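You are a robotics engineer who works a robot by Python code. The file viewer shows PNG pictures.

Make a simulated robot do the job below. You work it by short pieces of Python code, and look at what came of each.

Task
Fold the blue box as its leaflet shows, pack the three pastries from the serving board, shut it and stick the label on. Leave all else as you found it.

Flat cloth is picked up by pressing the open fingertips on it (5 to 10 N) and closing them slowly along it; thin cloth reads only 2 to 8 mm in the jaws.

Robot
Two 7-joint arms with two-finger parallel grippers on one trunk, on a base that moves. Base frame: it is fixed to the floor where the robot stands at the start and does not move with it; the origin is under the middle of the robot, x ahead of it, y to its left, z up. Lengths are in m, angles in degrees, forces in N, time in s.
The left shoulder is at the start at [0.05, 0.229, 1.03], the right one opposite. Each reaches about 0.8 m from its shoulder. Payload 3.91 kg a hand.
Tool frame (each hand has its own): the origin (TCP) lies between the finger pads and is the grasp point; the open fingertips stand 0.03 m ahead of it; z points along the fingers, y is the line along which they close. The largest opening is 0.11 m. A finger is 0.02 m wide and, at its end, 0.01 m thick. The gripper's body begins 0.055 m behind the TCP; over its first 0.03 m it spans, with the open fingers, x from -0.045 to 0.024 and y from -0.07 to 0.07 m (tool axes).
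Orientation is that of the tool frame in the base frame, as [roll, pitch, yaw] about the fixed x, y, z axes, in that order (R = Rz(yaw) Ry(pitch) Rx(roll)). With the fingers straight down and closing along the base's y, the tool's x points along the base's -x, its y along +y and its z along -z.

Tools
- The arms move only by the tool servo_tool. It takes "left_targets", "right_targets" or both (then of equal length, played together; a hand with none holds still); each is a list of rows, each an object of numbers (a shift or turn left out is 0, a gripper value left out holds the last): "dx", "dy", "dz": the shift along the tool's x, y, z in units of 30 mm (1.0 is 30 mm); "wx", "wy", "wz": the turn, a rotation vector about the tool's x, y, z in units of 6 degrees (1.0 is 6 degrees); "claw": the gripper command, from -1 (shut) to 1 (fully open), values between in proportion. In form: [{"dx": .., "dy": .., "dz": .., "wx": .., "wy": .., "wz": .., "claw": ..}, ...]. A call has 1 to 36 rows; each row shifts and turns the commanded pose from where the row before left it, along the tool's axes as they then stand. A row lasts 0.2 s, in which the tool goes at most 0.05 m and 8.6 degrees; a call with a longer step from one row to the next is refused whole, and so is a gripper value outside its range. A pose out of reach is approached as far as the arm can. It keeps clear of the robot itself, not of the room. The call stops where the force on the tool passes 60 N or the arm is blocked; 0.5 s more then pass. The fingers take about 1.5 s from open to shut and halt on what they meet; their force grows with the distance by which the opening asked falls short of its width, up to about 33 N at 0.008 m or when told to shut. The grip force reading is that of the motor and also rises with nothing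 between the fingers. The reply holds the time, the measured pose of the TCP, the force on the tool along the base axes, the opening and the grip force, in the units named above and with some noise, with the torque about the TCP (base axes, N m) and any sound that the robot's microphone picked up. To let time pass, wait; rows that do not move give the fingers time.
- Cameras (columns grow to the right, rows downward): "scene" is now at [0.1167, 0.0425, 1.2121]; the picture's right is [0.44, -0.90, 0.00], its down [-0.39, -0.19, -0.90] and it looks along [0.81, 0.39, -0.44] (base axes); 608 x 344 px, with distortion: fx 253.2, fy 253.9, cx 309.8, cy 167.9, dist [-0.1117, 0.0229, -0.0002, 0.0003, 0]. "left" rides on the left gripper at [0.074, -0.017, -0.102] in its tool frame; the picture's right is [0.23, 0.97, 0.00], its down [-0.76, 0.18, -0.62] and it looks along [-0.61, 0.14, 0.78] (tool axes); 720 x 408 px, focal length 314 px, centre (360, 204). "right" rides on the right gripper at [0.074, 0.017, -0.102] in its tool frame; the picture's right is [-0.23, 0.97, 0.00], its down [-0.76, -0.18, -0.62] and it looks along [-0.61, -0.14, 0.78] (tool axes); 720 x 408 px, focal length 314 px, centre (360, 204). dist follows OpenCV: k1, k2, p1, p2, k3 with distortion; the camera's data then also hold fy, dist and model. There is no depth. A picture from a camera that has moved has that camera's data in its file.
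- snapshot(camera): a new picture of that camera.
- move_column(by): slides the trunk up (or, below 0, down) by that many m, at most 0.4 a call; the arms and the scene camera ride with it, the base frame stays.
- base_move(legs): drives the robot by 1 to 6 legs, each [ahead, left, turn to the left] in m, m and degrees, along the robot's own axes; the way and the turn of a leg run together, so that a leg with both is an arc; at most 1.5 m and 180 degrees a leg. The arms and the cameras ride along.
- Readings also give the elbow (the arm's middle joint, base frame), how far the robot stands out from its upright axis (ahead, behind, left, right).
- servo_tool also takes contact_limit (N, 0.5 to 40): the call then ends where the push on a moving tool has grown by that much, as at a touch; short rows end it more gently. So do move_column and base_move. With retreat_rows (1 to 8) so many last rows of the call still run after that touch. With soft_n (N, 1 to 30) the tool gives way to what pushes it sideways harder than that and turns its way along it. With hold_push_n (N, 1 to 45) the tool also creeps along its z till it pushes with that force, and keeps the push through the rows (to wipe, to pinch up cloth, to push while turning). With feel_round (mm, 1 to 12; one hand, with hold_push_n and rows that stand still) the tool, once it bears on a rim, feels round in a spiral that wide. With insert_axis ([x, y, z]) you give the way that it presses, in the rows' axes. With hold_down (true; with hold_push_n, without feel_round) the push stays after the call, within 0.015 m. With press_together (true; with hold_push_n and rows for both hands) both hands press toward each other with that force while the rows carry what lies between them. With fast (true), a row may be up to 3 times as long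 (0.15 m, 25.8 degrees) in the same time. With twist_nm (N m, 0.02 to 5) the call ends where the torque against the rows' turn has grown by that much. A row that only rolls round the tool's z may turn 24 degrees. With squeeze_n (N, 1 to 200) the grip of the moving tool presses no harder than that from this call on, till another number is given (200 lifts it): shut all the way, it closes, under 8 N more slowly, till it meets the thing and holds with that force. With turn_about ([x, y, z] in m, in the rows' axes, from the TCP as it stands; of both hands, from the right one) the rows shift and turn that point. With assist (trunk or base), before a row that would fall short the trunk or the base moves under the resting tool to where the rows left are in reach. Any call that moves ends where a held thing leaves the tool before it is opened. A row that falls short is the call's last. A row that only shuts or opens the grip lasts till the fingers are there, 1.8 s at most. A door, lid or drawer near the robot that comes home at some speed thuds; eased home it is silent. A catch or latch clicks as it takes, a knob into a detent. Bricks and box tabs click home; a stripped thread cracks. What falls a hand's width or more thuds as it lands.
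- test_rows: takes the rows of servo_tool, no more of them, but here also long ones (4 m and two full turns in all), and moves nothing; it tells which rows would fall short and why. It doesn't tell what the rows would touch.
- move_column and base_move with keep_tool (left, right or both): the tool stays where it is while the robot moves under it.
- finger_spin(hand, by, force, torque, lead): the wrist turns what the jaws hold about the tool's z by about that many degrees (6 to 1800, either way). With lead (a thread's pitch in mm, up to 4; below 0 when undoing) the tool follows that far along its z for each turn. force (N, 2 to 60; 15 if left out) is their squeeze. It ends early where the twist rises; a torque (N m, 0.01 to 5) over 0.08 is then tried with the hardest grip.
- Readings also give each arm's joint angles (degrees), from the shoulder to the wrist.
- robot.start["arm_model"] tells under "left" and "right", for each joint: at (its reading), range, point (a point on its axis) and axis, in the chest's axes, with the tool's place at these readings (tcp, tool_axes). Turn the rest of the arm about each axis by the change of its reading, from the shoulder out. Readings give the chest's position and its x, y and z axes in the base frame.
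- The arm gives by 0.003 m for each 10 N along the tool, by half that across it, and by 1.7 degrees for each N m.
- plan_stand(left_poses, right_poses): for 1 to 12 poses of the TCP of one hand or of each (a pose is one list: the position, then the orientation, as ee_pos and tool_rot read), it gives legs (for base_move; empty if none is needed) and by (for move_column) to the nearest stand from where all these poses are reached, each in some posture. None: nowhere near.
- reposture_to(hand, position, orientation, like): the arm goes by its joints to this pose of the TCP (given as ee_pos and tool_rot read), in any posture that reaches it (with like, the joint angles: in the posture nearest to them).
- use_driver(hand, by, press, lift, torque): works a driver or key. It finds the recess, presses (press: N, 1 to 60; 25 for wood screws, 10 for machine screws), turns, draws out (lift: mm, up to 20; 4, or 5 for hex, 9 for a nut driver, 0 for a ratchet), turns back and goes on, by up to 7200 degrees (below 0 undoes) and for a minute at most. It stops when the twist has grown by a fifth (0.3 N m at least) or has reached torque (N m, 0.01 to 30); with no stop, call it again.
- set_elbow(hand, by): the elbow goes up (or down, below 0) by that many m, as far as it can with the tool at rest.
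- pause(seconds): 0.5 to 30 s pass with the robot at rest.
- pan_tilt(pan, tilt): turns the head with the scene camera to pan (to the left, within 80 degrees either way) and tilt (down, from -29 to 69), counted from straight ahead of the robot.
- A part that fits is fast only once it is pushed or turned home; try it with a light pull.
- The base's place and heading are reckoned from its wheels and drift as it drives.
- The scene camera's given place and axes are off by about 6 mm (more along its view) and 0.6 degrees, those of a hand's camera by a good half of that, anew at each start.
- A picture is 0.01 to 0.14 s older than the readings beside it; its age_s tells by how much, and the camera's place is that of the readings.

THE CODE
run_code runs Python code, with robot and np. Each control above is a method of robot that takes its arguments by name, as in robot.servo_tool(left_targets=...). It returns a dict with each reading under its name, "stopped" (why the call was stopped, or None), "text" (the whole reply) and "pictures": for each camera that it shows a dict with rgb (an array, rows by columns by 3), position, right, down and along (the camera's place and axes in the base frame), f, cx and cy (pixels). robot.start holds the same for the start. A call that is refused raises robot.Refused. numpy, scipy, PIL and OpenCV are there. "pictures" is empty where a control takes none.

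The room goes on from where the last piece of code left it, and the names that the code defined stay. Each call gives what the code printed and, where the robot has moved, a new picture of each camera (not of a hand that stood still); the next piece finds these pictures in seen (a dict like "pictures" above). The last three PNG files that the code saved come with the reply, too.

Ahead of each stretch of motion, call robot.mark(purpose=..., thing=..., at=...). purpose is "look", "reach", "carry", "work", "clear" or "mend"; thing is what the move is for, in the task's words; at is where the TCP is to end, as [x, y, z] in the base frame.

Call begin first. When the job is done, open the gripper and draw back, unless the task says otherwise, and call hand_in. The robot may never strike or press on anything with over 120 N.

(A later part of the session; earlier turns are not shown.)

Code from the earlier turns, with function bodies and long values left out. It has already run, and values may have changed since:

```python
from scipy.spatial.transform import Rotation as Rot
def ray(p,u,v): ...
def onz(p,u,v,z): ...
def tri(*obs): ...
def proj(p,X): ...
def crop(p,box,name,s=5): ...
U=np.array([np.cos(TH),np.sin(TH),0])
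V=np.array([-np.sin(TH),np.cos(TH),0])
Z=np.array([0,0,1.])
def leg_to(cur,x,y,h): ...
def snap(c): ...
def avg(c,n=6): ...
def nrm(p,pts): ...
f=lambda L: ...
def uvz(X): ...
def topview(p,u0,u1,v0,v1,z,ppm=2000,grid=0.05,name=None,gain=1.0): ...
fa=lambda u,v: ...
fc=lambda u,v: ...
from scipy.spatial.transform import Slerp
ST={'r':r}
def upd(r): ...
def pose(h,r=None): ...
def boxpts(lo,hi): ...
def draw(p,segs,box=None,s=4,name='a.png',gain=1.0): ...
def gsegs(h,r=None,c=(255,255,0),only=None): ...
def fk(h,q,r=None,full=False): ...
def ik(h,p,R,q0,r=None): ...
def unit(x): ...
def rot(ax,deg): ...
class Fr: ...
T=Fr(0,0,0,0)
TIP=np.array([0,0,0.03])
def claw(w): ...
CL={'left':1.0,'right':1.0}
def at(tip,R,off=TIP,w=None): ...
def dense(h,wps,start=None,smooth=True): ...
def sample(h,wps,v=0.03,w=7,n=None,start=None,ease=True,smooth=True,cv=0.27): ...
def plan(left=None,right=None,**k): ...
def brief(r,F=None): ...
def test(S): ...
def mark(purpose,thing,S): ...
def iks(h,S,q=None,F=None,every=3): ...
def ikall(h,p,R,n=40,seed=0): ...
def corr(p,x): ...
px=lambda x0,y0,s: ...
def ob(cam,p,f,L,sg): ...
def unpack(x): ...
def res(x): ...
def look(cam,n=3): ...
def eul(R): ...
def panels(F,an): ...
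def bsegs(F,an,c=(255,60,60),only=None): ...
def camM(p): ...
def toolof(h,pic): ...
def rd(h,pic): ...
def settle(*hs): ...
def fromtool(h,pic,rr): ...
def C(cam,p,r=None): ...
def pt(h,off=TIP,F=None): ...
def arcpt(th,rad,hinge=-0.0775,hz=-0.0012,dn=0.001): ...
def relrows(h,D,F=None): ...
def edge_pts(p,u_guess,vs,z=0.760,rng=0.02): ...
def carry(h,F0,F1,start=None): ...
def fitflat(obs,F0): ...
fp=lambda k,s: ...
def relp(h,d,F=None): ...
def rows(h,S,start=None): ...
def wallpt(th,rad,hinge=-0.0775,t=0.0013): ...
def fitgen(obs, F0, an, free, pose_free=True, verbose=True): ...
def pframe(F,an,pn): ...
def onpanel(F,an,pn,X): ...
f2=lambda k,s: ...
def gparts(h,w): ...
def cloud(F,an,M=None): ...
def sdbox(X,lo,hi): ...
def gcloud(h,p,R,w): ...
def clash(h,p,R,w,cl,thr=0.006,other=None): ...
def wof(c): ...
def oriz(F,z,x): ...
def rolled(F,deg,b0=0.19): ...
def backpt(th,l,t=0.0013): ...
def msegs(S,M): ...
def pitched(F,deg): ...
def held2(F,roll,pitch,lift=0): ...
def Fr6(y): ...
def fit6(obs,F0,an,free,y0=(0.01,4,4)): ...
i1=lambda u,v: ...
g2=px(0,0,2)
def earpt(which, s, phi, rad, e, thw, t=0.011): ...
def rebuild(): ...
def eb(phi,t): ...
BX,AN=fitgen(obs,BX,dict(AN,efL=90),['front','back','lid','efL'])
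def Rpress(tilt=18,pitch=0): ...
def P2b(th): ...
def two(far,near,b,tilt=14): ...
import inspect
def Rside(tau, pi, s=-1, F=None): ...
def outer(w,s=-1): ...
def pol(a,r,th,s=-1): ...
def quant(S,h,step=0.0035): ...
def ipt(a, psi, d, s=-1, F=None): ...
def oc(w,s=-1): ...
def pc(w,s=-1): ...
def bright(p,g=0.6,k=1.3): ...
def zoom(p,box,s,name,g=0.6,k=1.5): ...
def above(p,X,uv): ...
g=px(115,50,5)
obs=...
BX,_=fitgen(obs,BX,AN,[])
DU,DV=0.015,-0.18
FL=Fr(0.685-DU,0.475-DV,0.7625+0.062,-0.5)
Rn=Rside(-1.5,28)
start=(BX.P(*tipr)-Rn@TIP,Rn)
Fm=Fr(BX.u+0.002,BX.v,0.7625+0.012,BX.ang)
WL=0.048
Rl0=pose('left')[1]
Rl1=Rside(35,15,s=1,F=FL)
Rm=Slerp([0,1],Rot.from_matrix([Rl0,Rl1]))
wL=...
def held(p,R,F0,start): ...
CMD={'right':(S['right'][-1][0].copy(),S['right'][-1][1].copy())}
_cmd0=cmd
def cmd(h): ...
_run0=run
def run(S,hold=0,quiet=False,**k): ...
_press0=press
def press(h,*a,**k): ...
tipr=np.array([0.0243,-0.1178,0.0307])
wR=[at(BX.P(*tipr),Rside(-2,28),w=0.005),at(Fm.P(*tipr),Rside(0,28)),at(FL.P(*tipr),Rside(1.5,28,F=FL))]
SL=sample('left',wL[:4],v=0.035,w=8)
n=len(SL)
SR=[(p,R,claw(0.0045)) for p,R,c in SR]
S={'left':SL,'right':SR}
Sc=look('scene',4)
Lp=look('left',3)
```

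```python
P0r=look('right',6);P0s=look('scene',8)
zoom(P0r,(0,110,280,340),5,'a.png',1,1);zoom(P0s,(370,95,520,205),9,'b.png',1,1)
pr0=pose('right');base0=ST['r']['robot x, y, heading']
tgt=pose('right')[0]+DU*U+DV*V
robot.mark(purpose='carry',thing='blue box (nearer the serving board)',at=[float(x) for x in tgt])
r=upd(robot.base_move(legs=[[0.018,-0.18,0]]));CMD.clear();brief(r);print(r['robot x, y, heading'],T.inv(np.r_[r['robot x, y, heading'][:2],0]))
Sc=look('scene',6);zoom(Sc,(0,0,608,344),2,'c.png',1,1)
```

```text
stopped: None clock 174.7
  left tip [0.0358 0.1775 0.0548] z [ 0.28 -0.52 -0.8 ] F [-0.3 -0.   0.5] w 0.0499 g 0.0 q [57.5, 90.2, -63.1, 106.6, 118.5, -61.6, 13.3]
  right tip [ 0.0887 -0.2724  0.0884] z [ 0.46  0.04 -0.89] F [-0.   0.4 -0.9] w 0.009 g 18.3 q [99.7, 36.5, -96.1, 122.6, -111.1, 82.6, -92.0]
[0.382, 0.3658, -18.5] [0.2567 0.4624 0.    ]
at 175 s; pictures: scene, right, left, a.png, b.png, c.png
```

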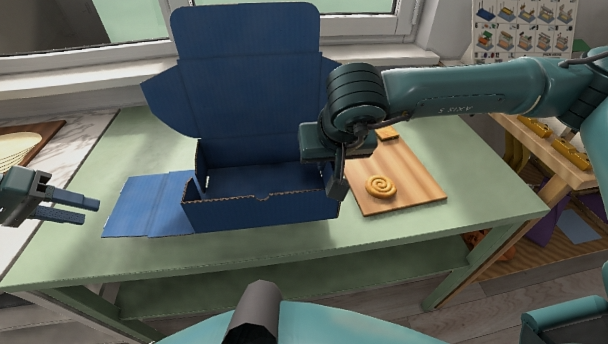

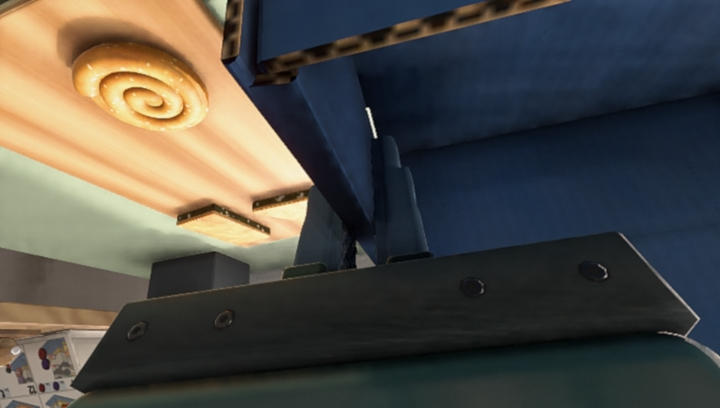

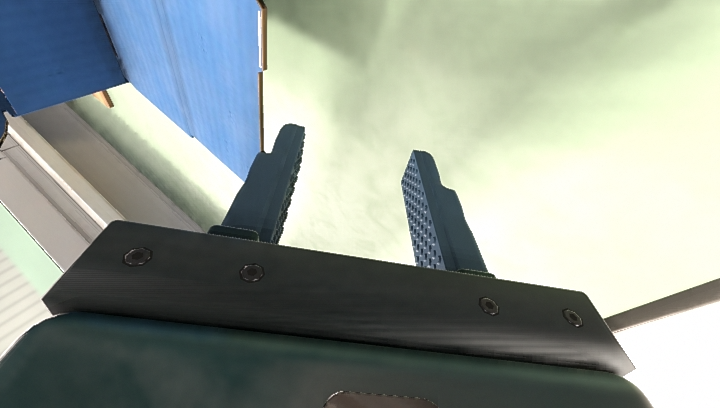

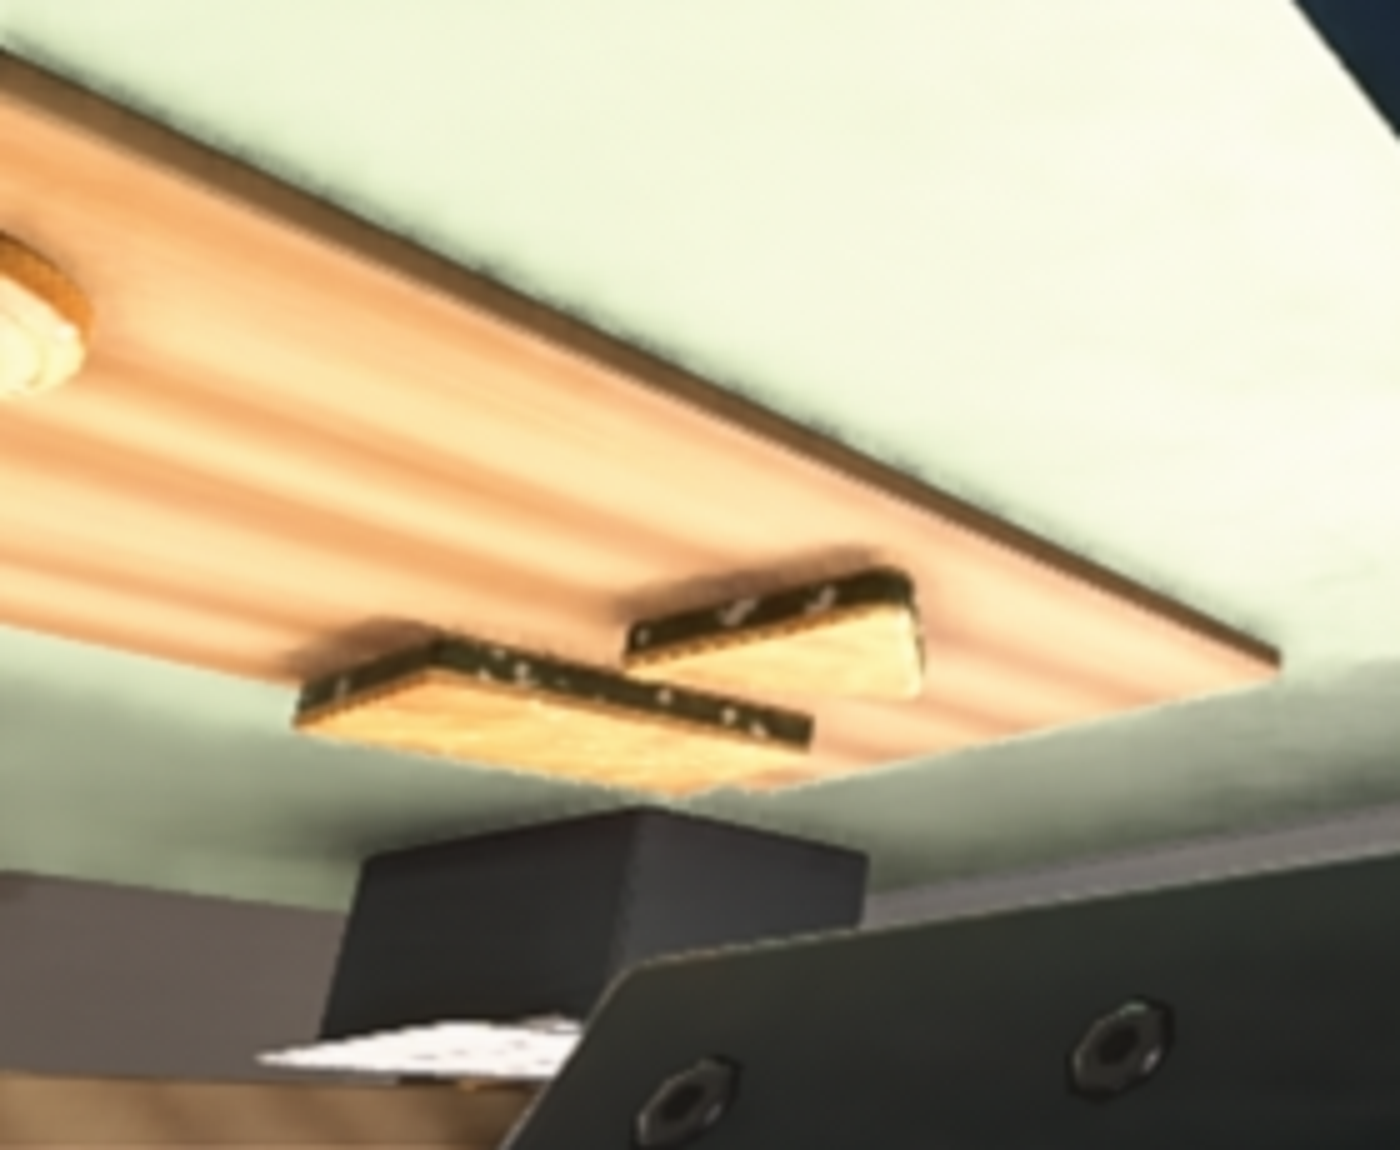

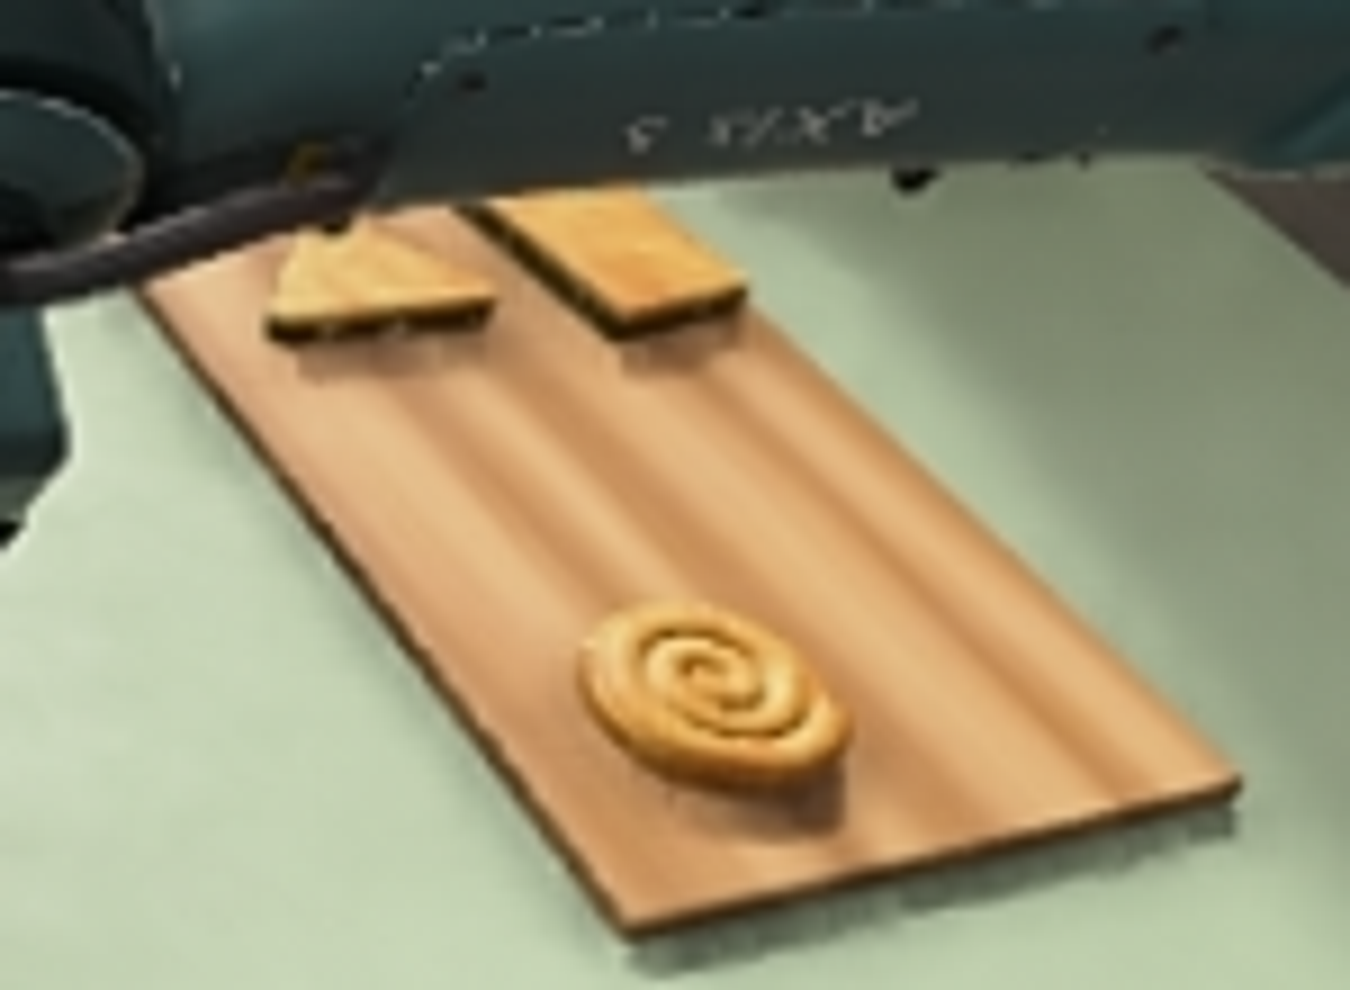

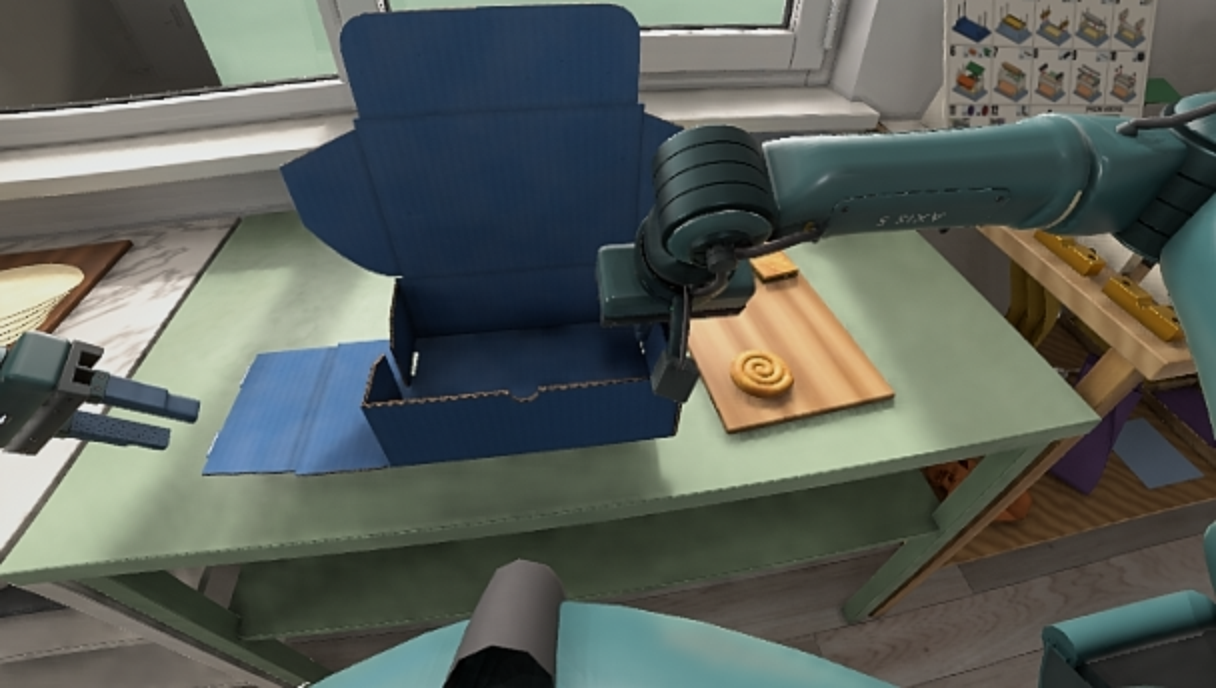

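```python
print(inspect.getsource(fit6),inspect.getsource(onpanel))
Lp=look('left',4);P1r=look('right',6)
g=px(370,95,9)
print('board corners before',T.inv(onz(P0s,*g(628,925),0.772)),T.inv(onz(P0s,*g(1240,782),0.772)))
print('board corners now',T.inv(onz(Sc,*g2(727,429),0.772)),T.inv(onz(Sc,*g2(894,394),0.772)))
F1=held(*pose('right'),FL,pr0);print(F1.u,F1.v,F1.z,F1.ang)
draw(bright(Sc),bsegs(F1,AN),(85,40,365,250),5,'a.png');draw(bright(Lp),bsegs(F1,AN),(0,0,360,204),4,'b.png')
```

```text
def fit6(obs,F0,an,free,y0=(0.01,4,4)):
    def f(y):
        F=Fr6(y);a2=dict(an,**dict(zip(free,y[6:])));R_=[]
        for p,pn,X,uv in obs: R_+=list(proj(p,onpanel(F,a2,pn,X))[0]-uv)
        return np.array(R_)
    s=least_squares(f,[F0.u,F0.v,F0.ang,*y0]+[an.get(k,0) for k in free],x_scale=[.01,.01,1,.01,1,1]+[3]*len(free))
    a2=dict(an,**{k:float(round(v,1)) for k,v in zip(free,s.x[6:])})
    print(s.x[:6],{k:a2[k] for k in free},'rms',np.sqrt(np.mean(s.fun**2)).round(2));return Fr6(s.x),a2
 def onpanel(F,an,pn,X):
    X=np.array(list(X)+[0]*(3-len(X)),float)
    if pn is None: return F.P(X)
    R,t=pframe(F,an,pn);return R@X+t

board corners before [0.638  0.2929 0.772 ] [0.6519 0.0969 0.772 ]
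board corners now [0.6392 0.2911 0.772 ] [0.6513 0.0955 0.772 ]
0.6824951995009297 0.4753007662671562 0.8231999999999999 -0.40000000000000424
at 175 s; pictures: a.png, b.png
```

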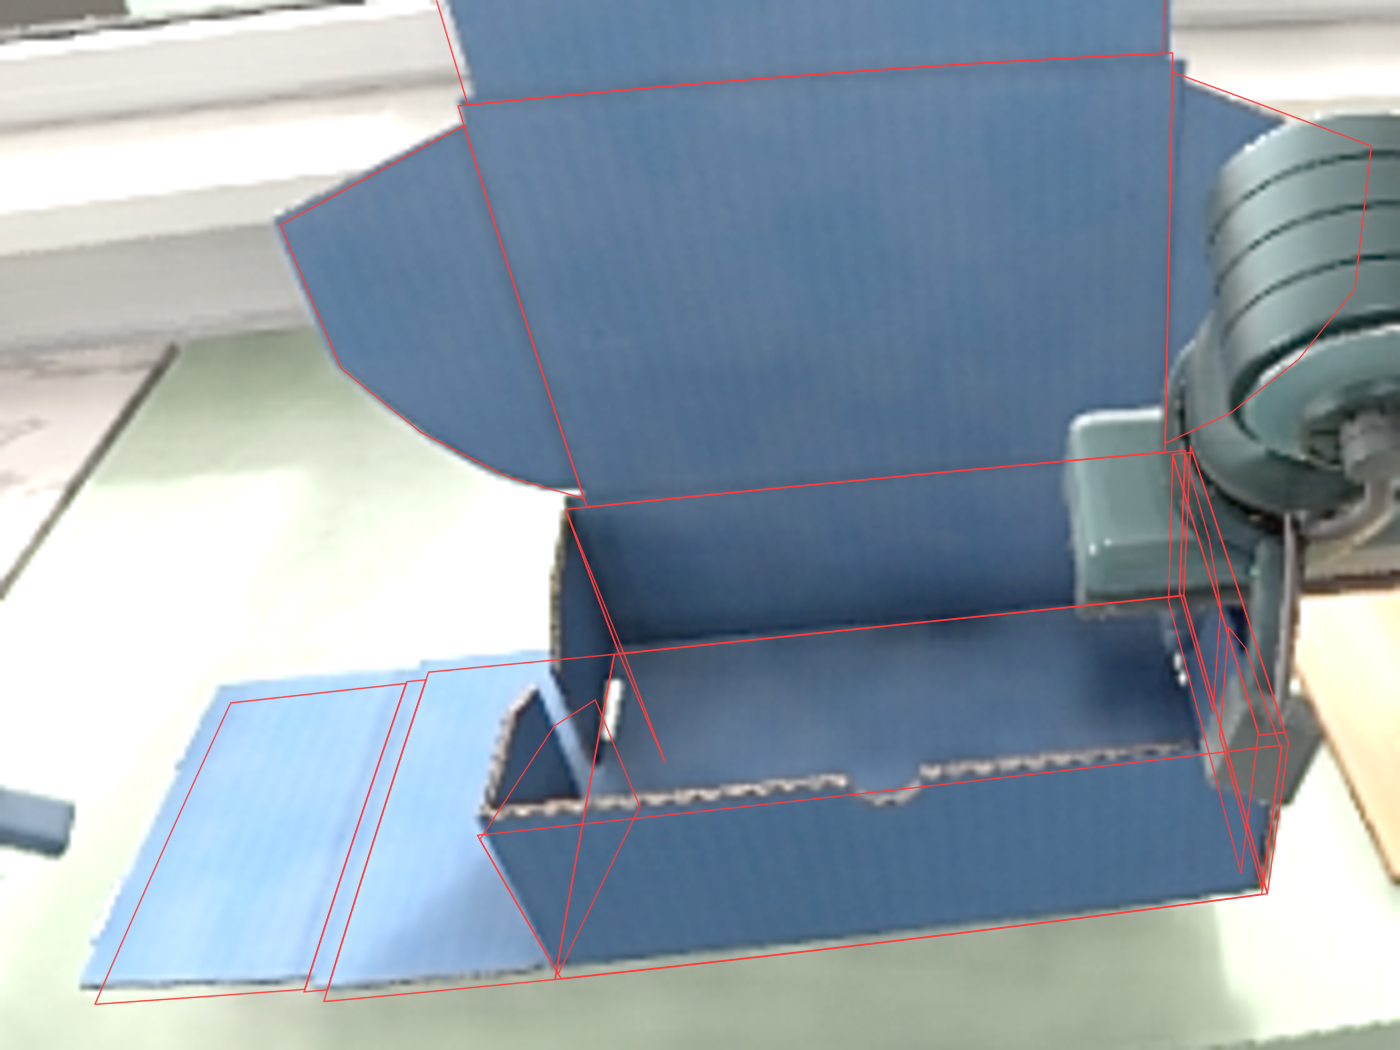

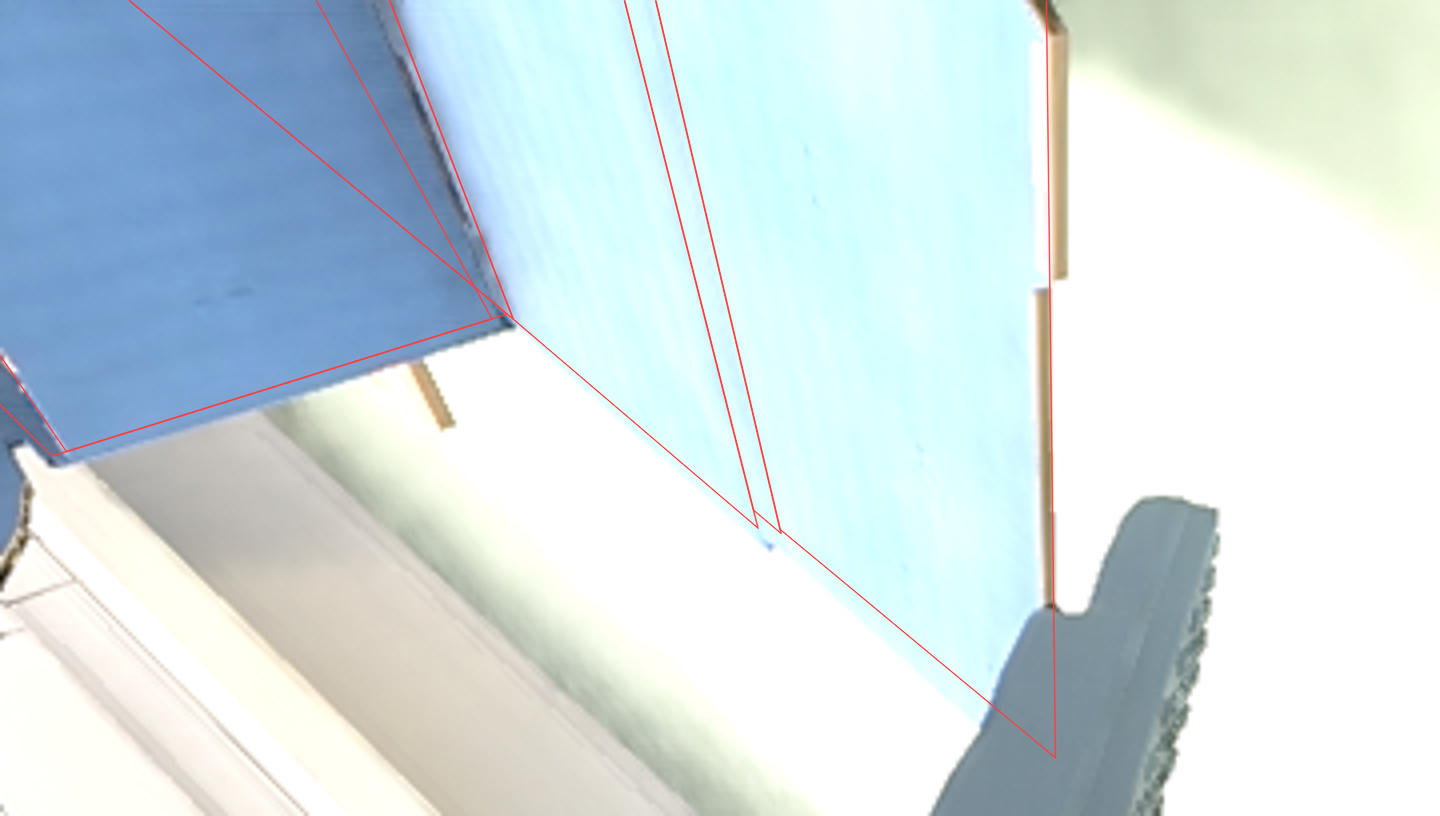

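```python
g=px(85,40,5);g4=px(0,0,4)
obs=[(Sc,None,(-0.0705,0.278),g(82,984)),(Sc,None,(0.0705,0.278),g(220,686)),(Sc,None,(-0.0775,0.1975),g(313,985)),(Sc,None,(0.0775,0.1975),g(423,662)),(Sc,None,(-0.0785,0.119,-0.002),g(555,967)),(Sc,None,(-0.0785,-0.119,-0.002),g(1262,887)),(Sc,'front',(-0.1545,0.118),g(483,811)),
 (Lp,None,(0.0775,0.1975),g4(770,545)),(Lp,None,(0.0775,0.12),g4(512,322)),(Lp,'back',(0.153,0.118),g4(55,462)),(Sc,'dL',(0.272,0.177),g(274,219))]
F6,an=fit6(obs,F1,AN,['front','back'],y0=(0.06,0,0))
print(F1.inv(F6.P(0,0.277,0)),F1.inv(F6.P(0,0.12,0)),F1.inv(F6.P(0,-0.12,0)),F1.inv(F6.P(0.0775,-0.12,0)),F6.inv(pose('right')[0]+pose('right')[1]@TIP),pose('right')[1][:,1]@F6.M,pose('right')[1][:,2]@F6.M)
draw(bright(Sc),bsegs(F6,an),(85,40,365,250),5,'a.png');draw(bright(Lp),bsegs(F6,an),(0,0,360,204),4,'b.png')
```

```text
[ 0.6852  0.4766 -0.069   0.062  -2.2046 -1.0522] {'front': 89.5, 'back': 93.1} rms 1.25
[0.0013 0.2783 0.0064] [0.0021 0.1213 0.0035] [ 0.0033 -0.1186 -0.0009] [ 0.0808 -0.1182 -0.0039] [ 0.0215 -0.1181  0.0295] [0.0076 1.     0.0036] [ 0.4973 -0.0006 -0.8676]
at 175 s; pictures: a.png, b.png
```

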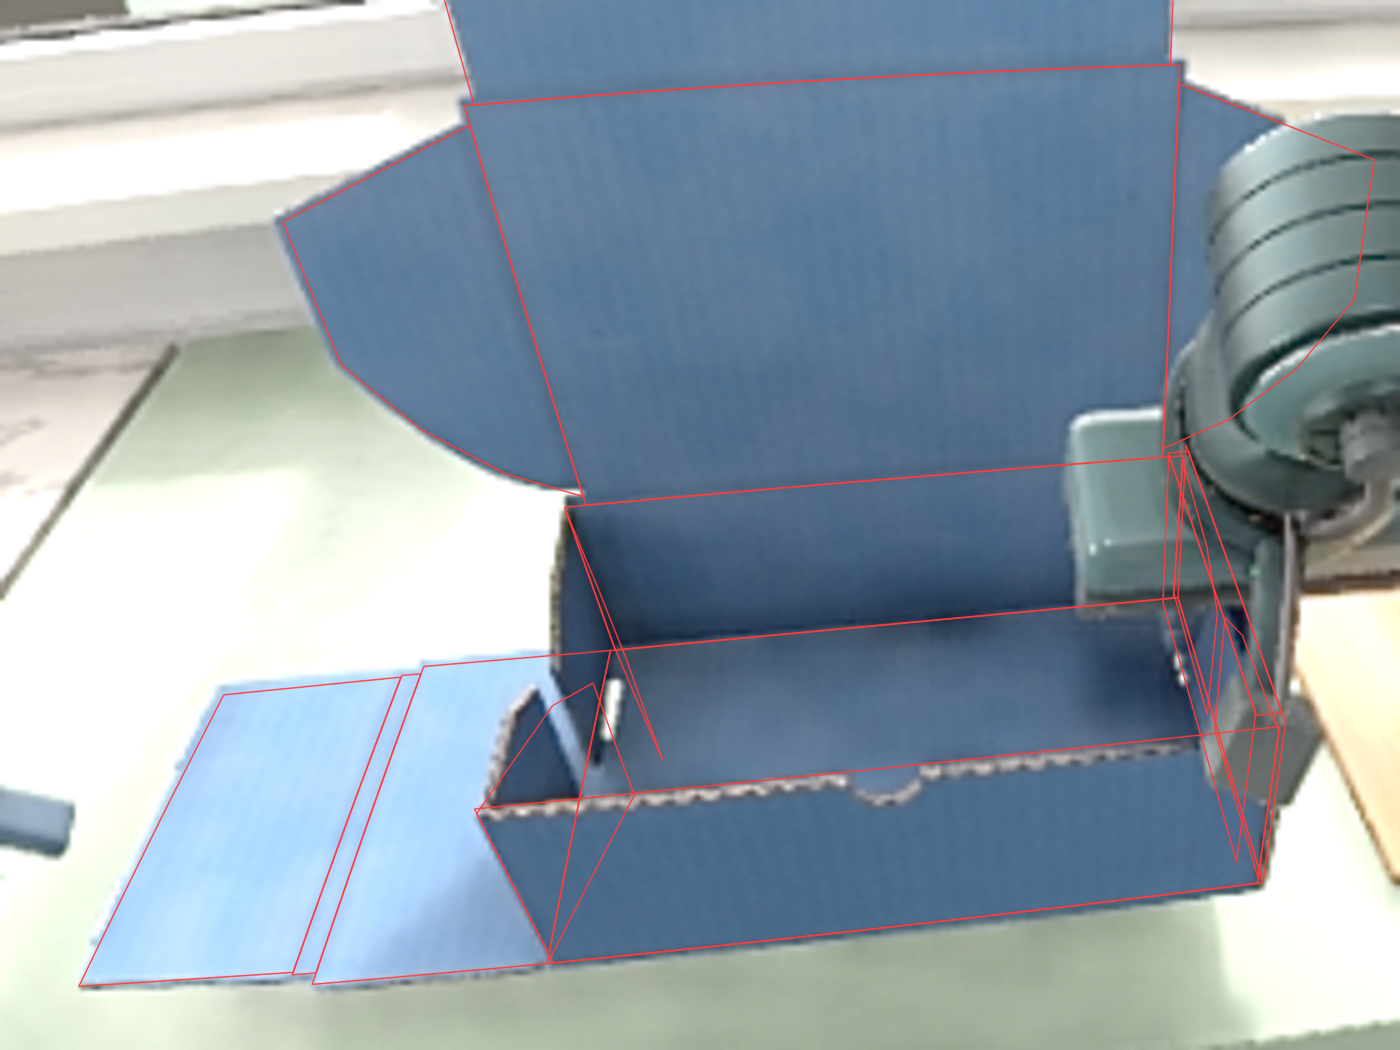

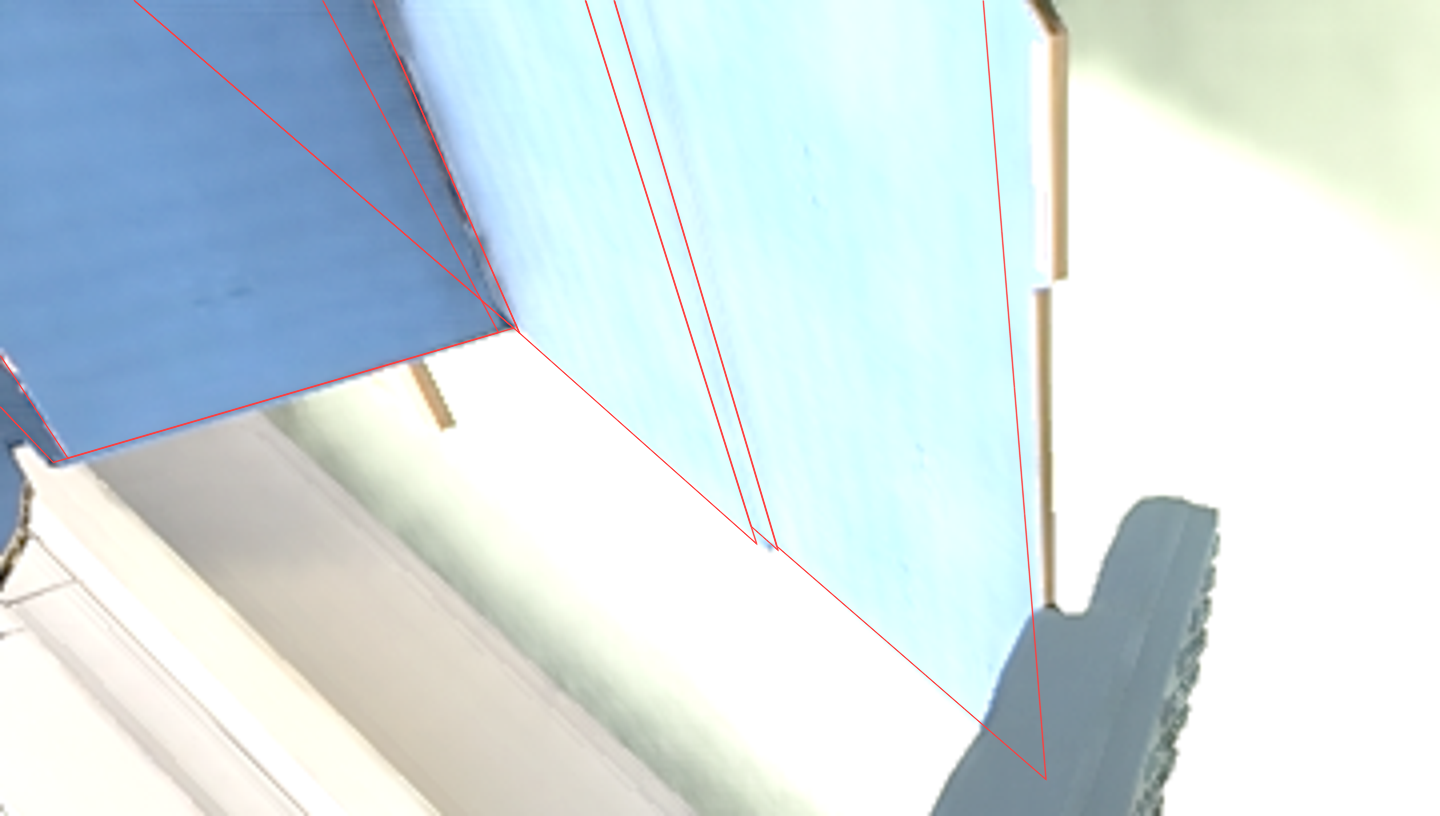

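```python
obs2=obs+[(Lp,None,(-0.024,0.277),g4(1034,290)),(Lp,None,(-0.055,0.2795),g4(1050,36)),(Sc,'front',(-0.1545,0.0125),g(845,778))]
F6,an=fit6(obs2,F1,AN,['front','back','sL'],y0=(0.06,0,0))
print(F1.inv(onpanel(F6,an,'iL',(0,0.277))),F1.inv(F6.P(0,0.12,0)),F1.inv(F6.P(0,-0.12,0)),F1.inv(F6.P(0.0775,-0.12,0)),F6.inv(pose('right')[0]+pose('right')[1]@TIP),pose('right')[1][:,1]@F6.M,pose('right')[1][:,2]@F6.M)
draw(bright(Lp),bsegs(F6,an),(0,0,360,204),4,'b.png')
```

```text
[ 0.6842  0.4767 -1.2517  0.0616 -1.1868 -0.462 ] {'front': 91.5, 'back': 92.7, 'sL': 0.7} rms 1.53
[0.0059 0.2783 0.0051] [0.0035 0.1214 0.0019] [-0.0001 -0.1186 -0.    ] [ 0.0774 -0.1197 -0.0016] [ 0.0254 -0.118   0.0283] [-0.0127  0.9998  0.0133] [ 0.4814  0.0178 -0.8763]
at 175 s; pictures: b.png
```

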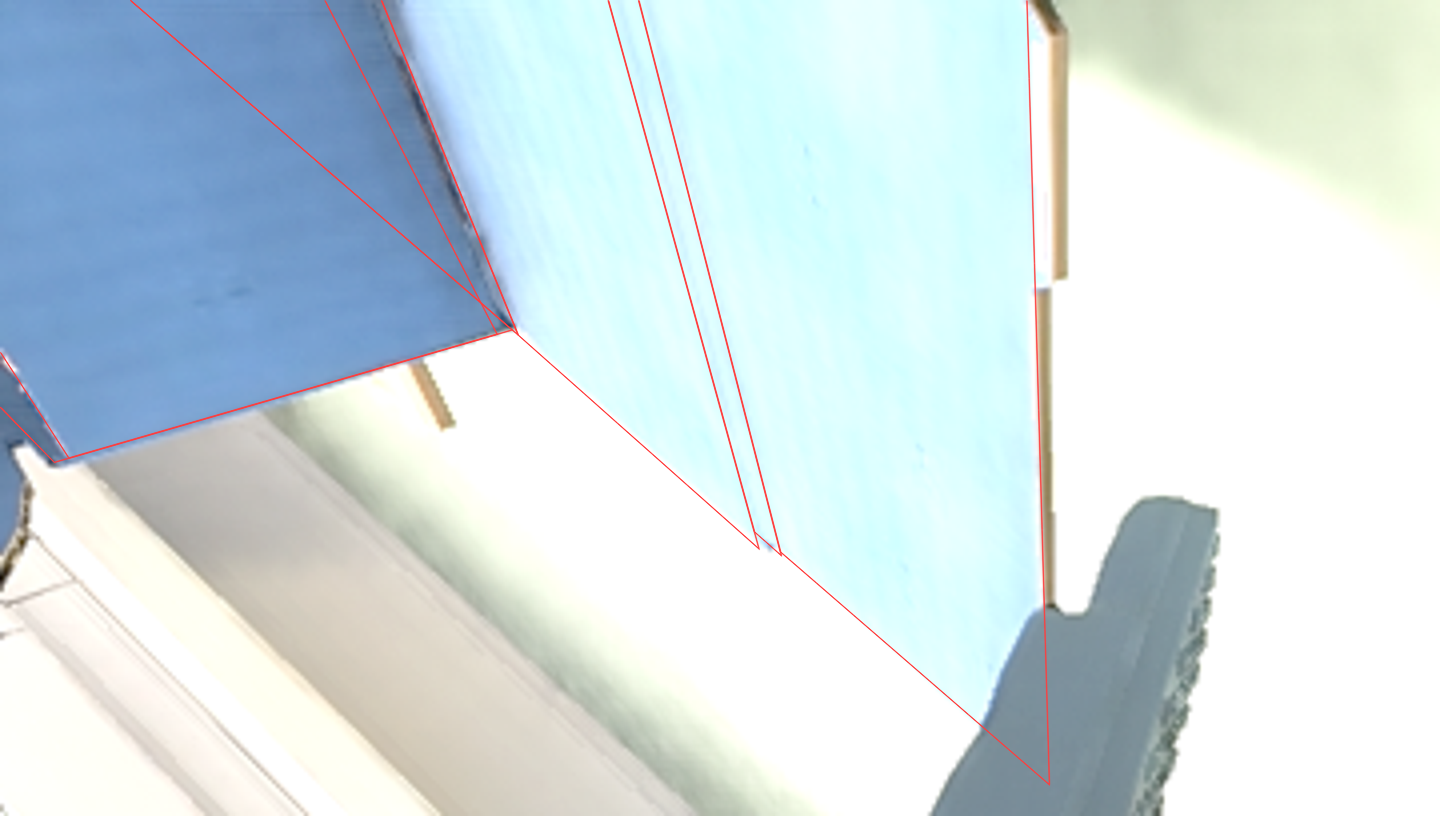

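```python
Sc=look('scene',10)
for e in (80,90):
    pass
an.update(efL=85,ebL=86)
draw(bright(Sc),[],(170,130,225,215),14,'a.png');draw(bright(Sc),bsegs(F6,an),(170,130,225,215),14,'c.png');draw(bright(Lp,0.7,1.5),bsegs(F6,an),(0,0,180,130),7,'b.png')
```

```text
at 175 s; pictures: a.png, c.png, b.png
```

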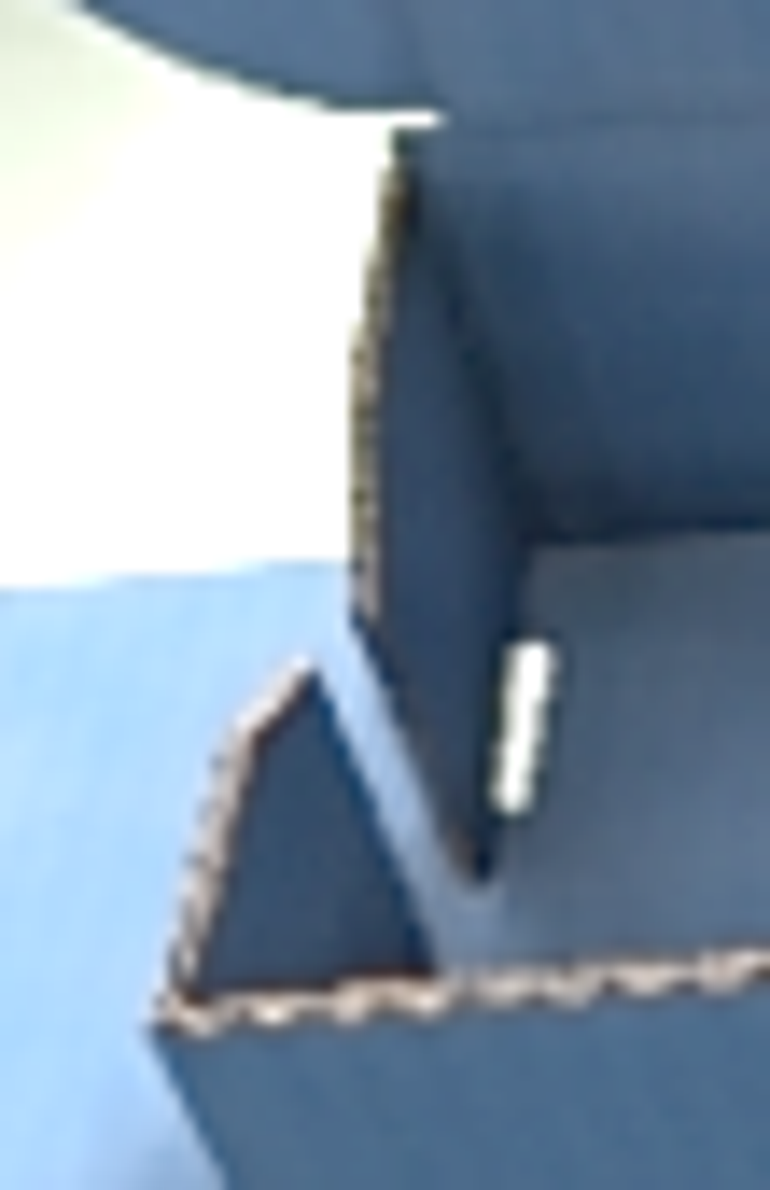

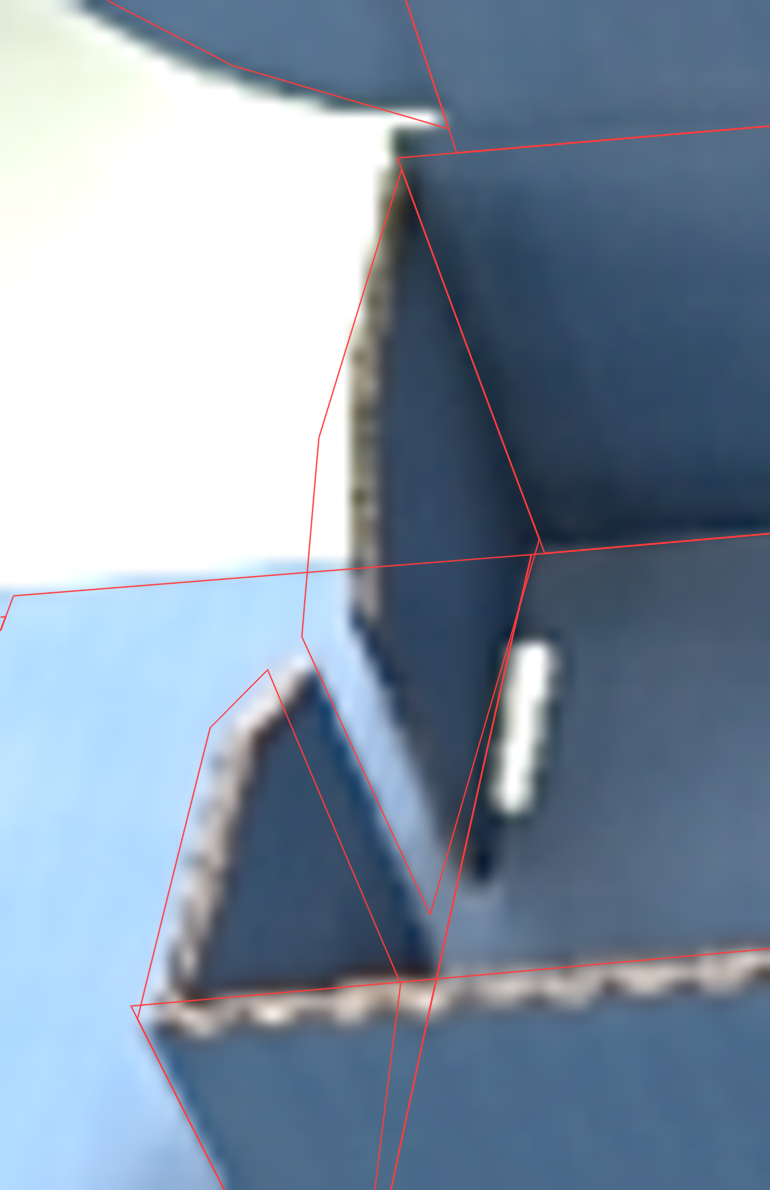

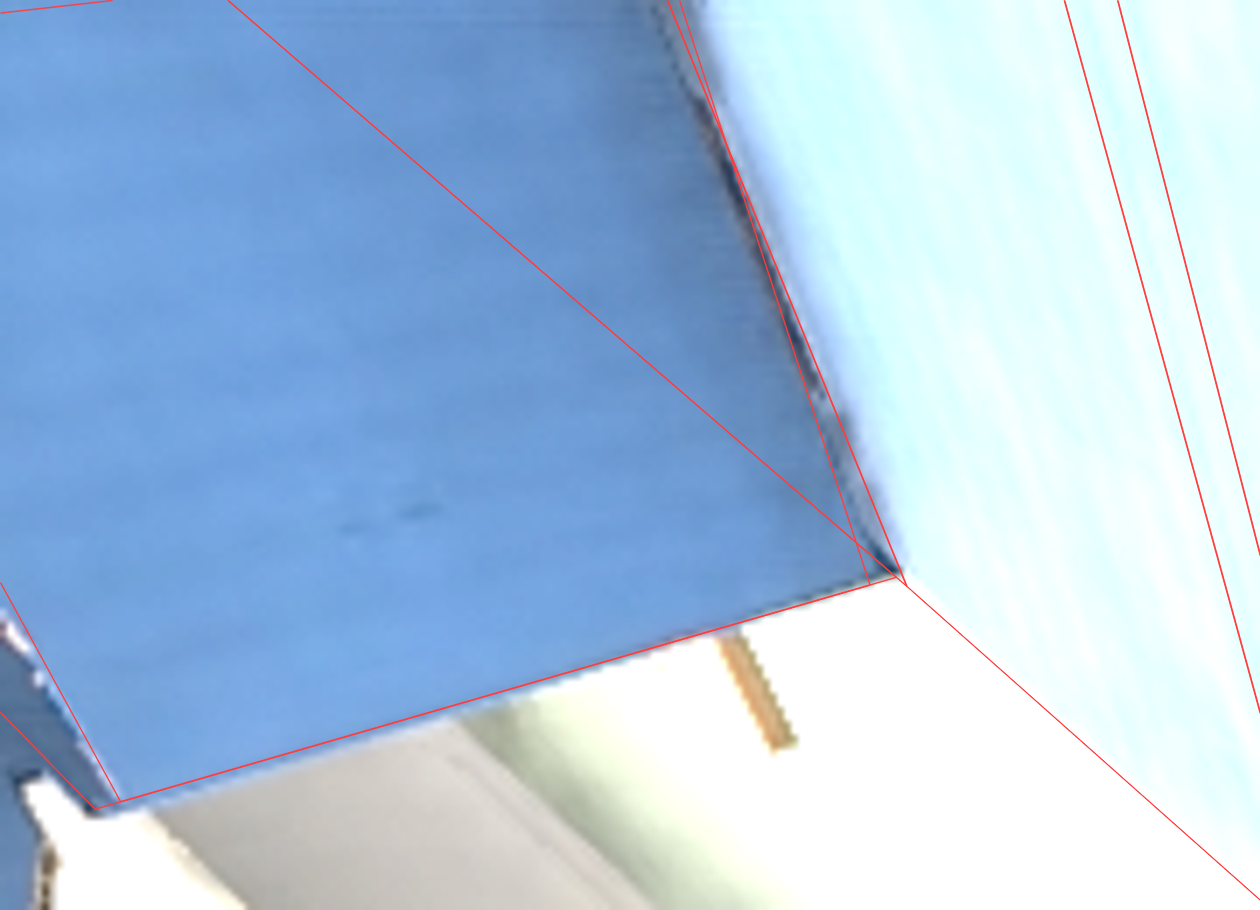

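```python
BX=Fr(0.6842,0.4767,0.7625,-1.0);AN.update(front=90.5,back=91,lid=-2,efL=90,ebL=91,sL=0,iL=0)
WL=wof(CL['left']);print(WL)
H0=0.0625;oL=outer(0.05,1);RL1=Rside(35,15,s=1)
pR,RR=pose('right');tR=pR+RR@TIP
def rlow(f,lean):
    Q=rot(BX.a,lean);return at(tR-Z*(0.0622*f),Q@RR)
print('lean check',(rlow(0,-4)[1][:,2]@BX.M))
# common timeline
key=[(0,None,0,0),(2.5,BX.P(0.002,0.291,H0-0.010),0,0),(4.5,BX.P(0.002,0.273,H0-0.010),0,0),(7,None,0.35,-2.5),(11,None,1.0,-4.0)]
SL=sample('left',[at(BX.P(0.002,0.292,H0-0.008),RL1,oL),at(BX.P(0.002,0.273,H0-0.010),RL1,oL)],v=0.014,ease=False,smooth=False)
SR=[(pR,RR,CL['right'])]*len(SL);Fs=[Fr(BX.u,BX.v,0.7625+H0,BX.ang)]*len(SL)
for f,rr,th,ln in [(0.08,0.152,-1.5,-1.0),(0.25,0.150,3,-2.5),(0.46,0.148,9,-3.5),(0.67,0.146,16,-3.8),(0.85,0.144,23,-3.8),(0.96,0.142,30,-3.8),(1.0,0.140,37,-3.8)]:
    p,R,_=at(pol(0.002,rr,th,1)+Z*H0*(1-f),RL1,oL);SL.append((p,R,CL['left']));p,R,_=rlow(f,ln);SR.append((p,R,CL['right']));Fs.append(Fr(BX.u,BX.v,0.7625+H0*(1-f),BX.ang))
for (p,R,c),F in zip(SL,Fs):
    X=F.inv(p+R@oL);th=np.degrees(np.arctan2(X[2],X[1]-0.12));print(BX.inv(p+R@oL).round(3),X.round(3),round(th),clash('left',p,R,0.05,cloud(F,dict(AN,sL=max(0,th-4),iL=min(20,max(0,th+5)))),0.01))
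q=iks('left',SL);iks('right',SR);test({'left':SL,'right':SR})
```

```text
0.05002699392773221
lean check [ 0.4632 -0.039  -0.8854]
[-0.003  0.299  0.066] [-0.003  0.299  0.003] 1 {}
[0.001 0.294 0.057] [ 0.001  0.294 -0.005] -2 {}
[0.002 0.284 0.054] [ 0.002  0.284 -0.009] -3 {'tip/iL': 9}
[0.002 0.273 0.052] [ 0.002  0.273 -0.01 ] -4 {'tip/iL': 0, 'fin/iL': 7}
[0.002 0.272 0.052] [ 0.002  0.272 -0.005] -2 {'tip/iL': -2, 'fin/iL': 9}
[0.002 0.27  0.053] [0.002 0.27  0.006] 2 {'tip/iL': -5}
[0.002 0.266 0.056] [0.002 0.266 0.022] 8 {'tip/iL': -5, 'fin/iL': 8}
[0.002 0.26  0.059] [0.002 0.26  0.039] 15 {'tip/iL': 3, 'fin/iL': 2}
[0.002 0.253 0.064] [0.002 0.253 0.055] 22 {'tip/iL': 4, 'fin/iL': 1}
[0.002 0.243 0.072] [0.002 0.243 0.07 ] 30 {'tip/iL': 5, 'fin/iL': 2}
[0.002 0.232 0.083] [0.002 0.232 0.083] 37 {'tip/iL': 7, 'fin/iL': 3}
0 [ 57.  89. -64. 106. 118. -60.  12.] err 0.0 0.0 elbow [0.34 1.   1.02]
3 [ 56.  86. -65. 108. 115. -56.  16.] err 0.0 0.0 elbow [0.36 1.   1.01]
6 [ 56.  86. -65. 109. 114. -56.  17.] err 0.0 0.0 elbow [0.36 1.   1.01]
9 [ 58.  85. -63. 113. 111. -58.  24.] err 0.0 0.0 elbow [0.36 1.   1.01]
10 [ 60.  84. -63. 114. 110. -59.  27.] err 0.0 0.0 elbow [0.37 1.   1.01]
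0 [ 100.   37.  -96.  123. -111.   82.  -92.] err 0.0 0.0 elbow [0.56 0.06 1.07]
3 [ 100.   37.  -96.  123. -111.   82.  -92.] err 0.0 0.0 elbow [0.56 0.06 1.07]
6 [  97.   34. -100.  122. -116.   83.  -90.] err 0.0 0.0 elbow [0.57 0.07 1.06]
9 [  94.   33. -103.  121. -120.   82.  -89.] err 0.0 0.0 elbow [0.57 0.07 1.04]
10 [  94.   33. -103.  121. -121.   82.  -88.] err 0.0 0.0 elbow [0.57 0.07 1.04]
every row is in reach
at 175 s; pictures: scene
```

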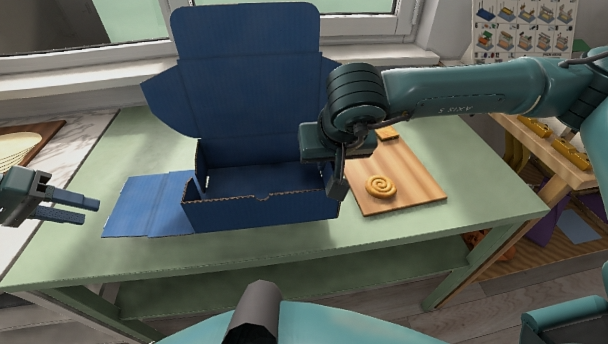

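```python
S={'right':SR,'left':SL};mark('work','left side wall of the blue box',S);r=run(S)
an=dict(AN,sL=32,iL=18)
Lp=look('left',3);draw(bright(Lp),bsegs(BX,an)+gsegs('left'),(0,0,720,408),2,'b.png')
Sc=look('scene',4);draw(bright(Sc),bsegs(BX,an),(80,40,390,270),5,'a.png');print(r['right_torque'])
```

```text
stopped: None clock 178.0
   left joints allow a turn about the tool's z of [200.0, -140.0]
   right joints allow a turn about the tool's z of [290.0, -100.0]
  left tip [0.0021 0.2598 0.0636] z [ 0.26 -0.55 -0.79] F [ 0.3 -0.1 -1.2] w 0.05 g 0.2 q [58.7, 83.6, -61.4, 113.9, 110.3, -59.2, 27.5]
  right tip [ 0.0259 -0.1192  0.0318] z [ 0.47 -0.02 -0.88] F [ 0.3 -2.8  9. ] w 0.0097 g 19.6 q [94.0, 33.7, -101.9, 121.5, -120.3, 81.1, -89.0]
[0.69, -0.13, 0.25]
at 178 s; pictures: scene, right, left, b.png, a.png
```

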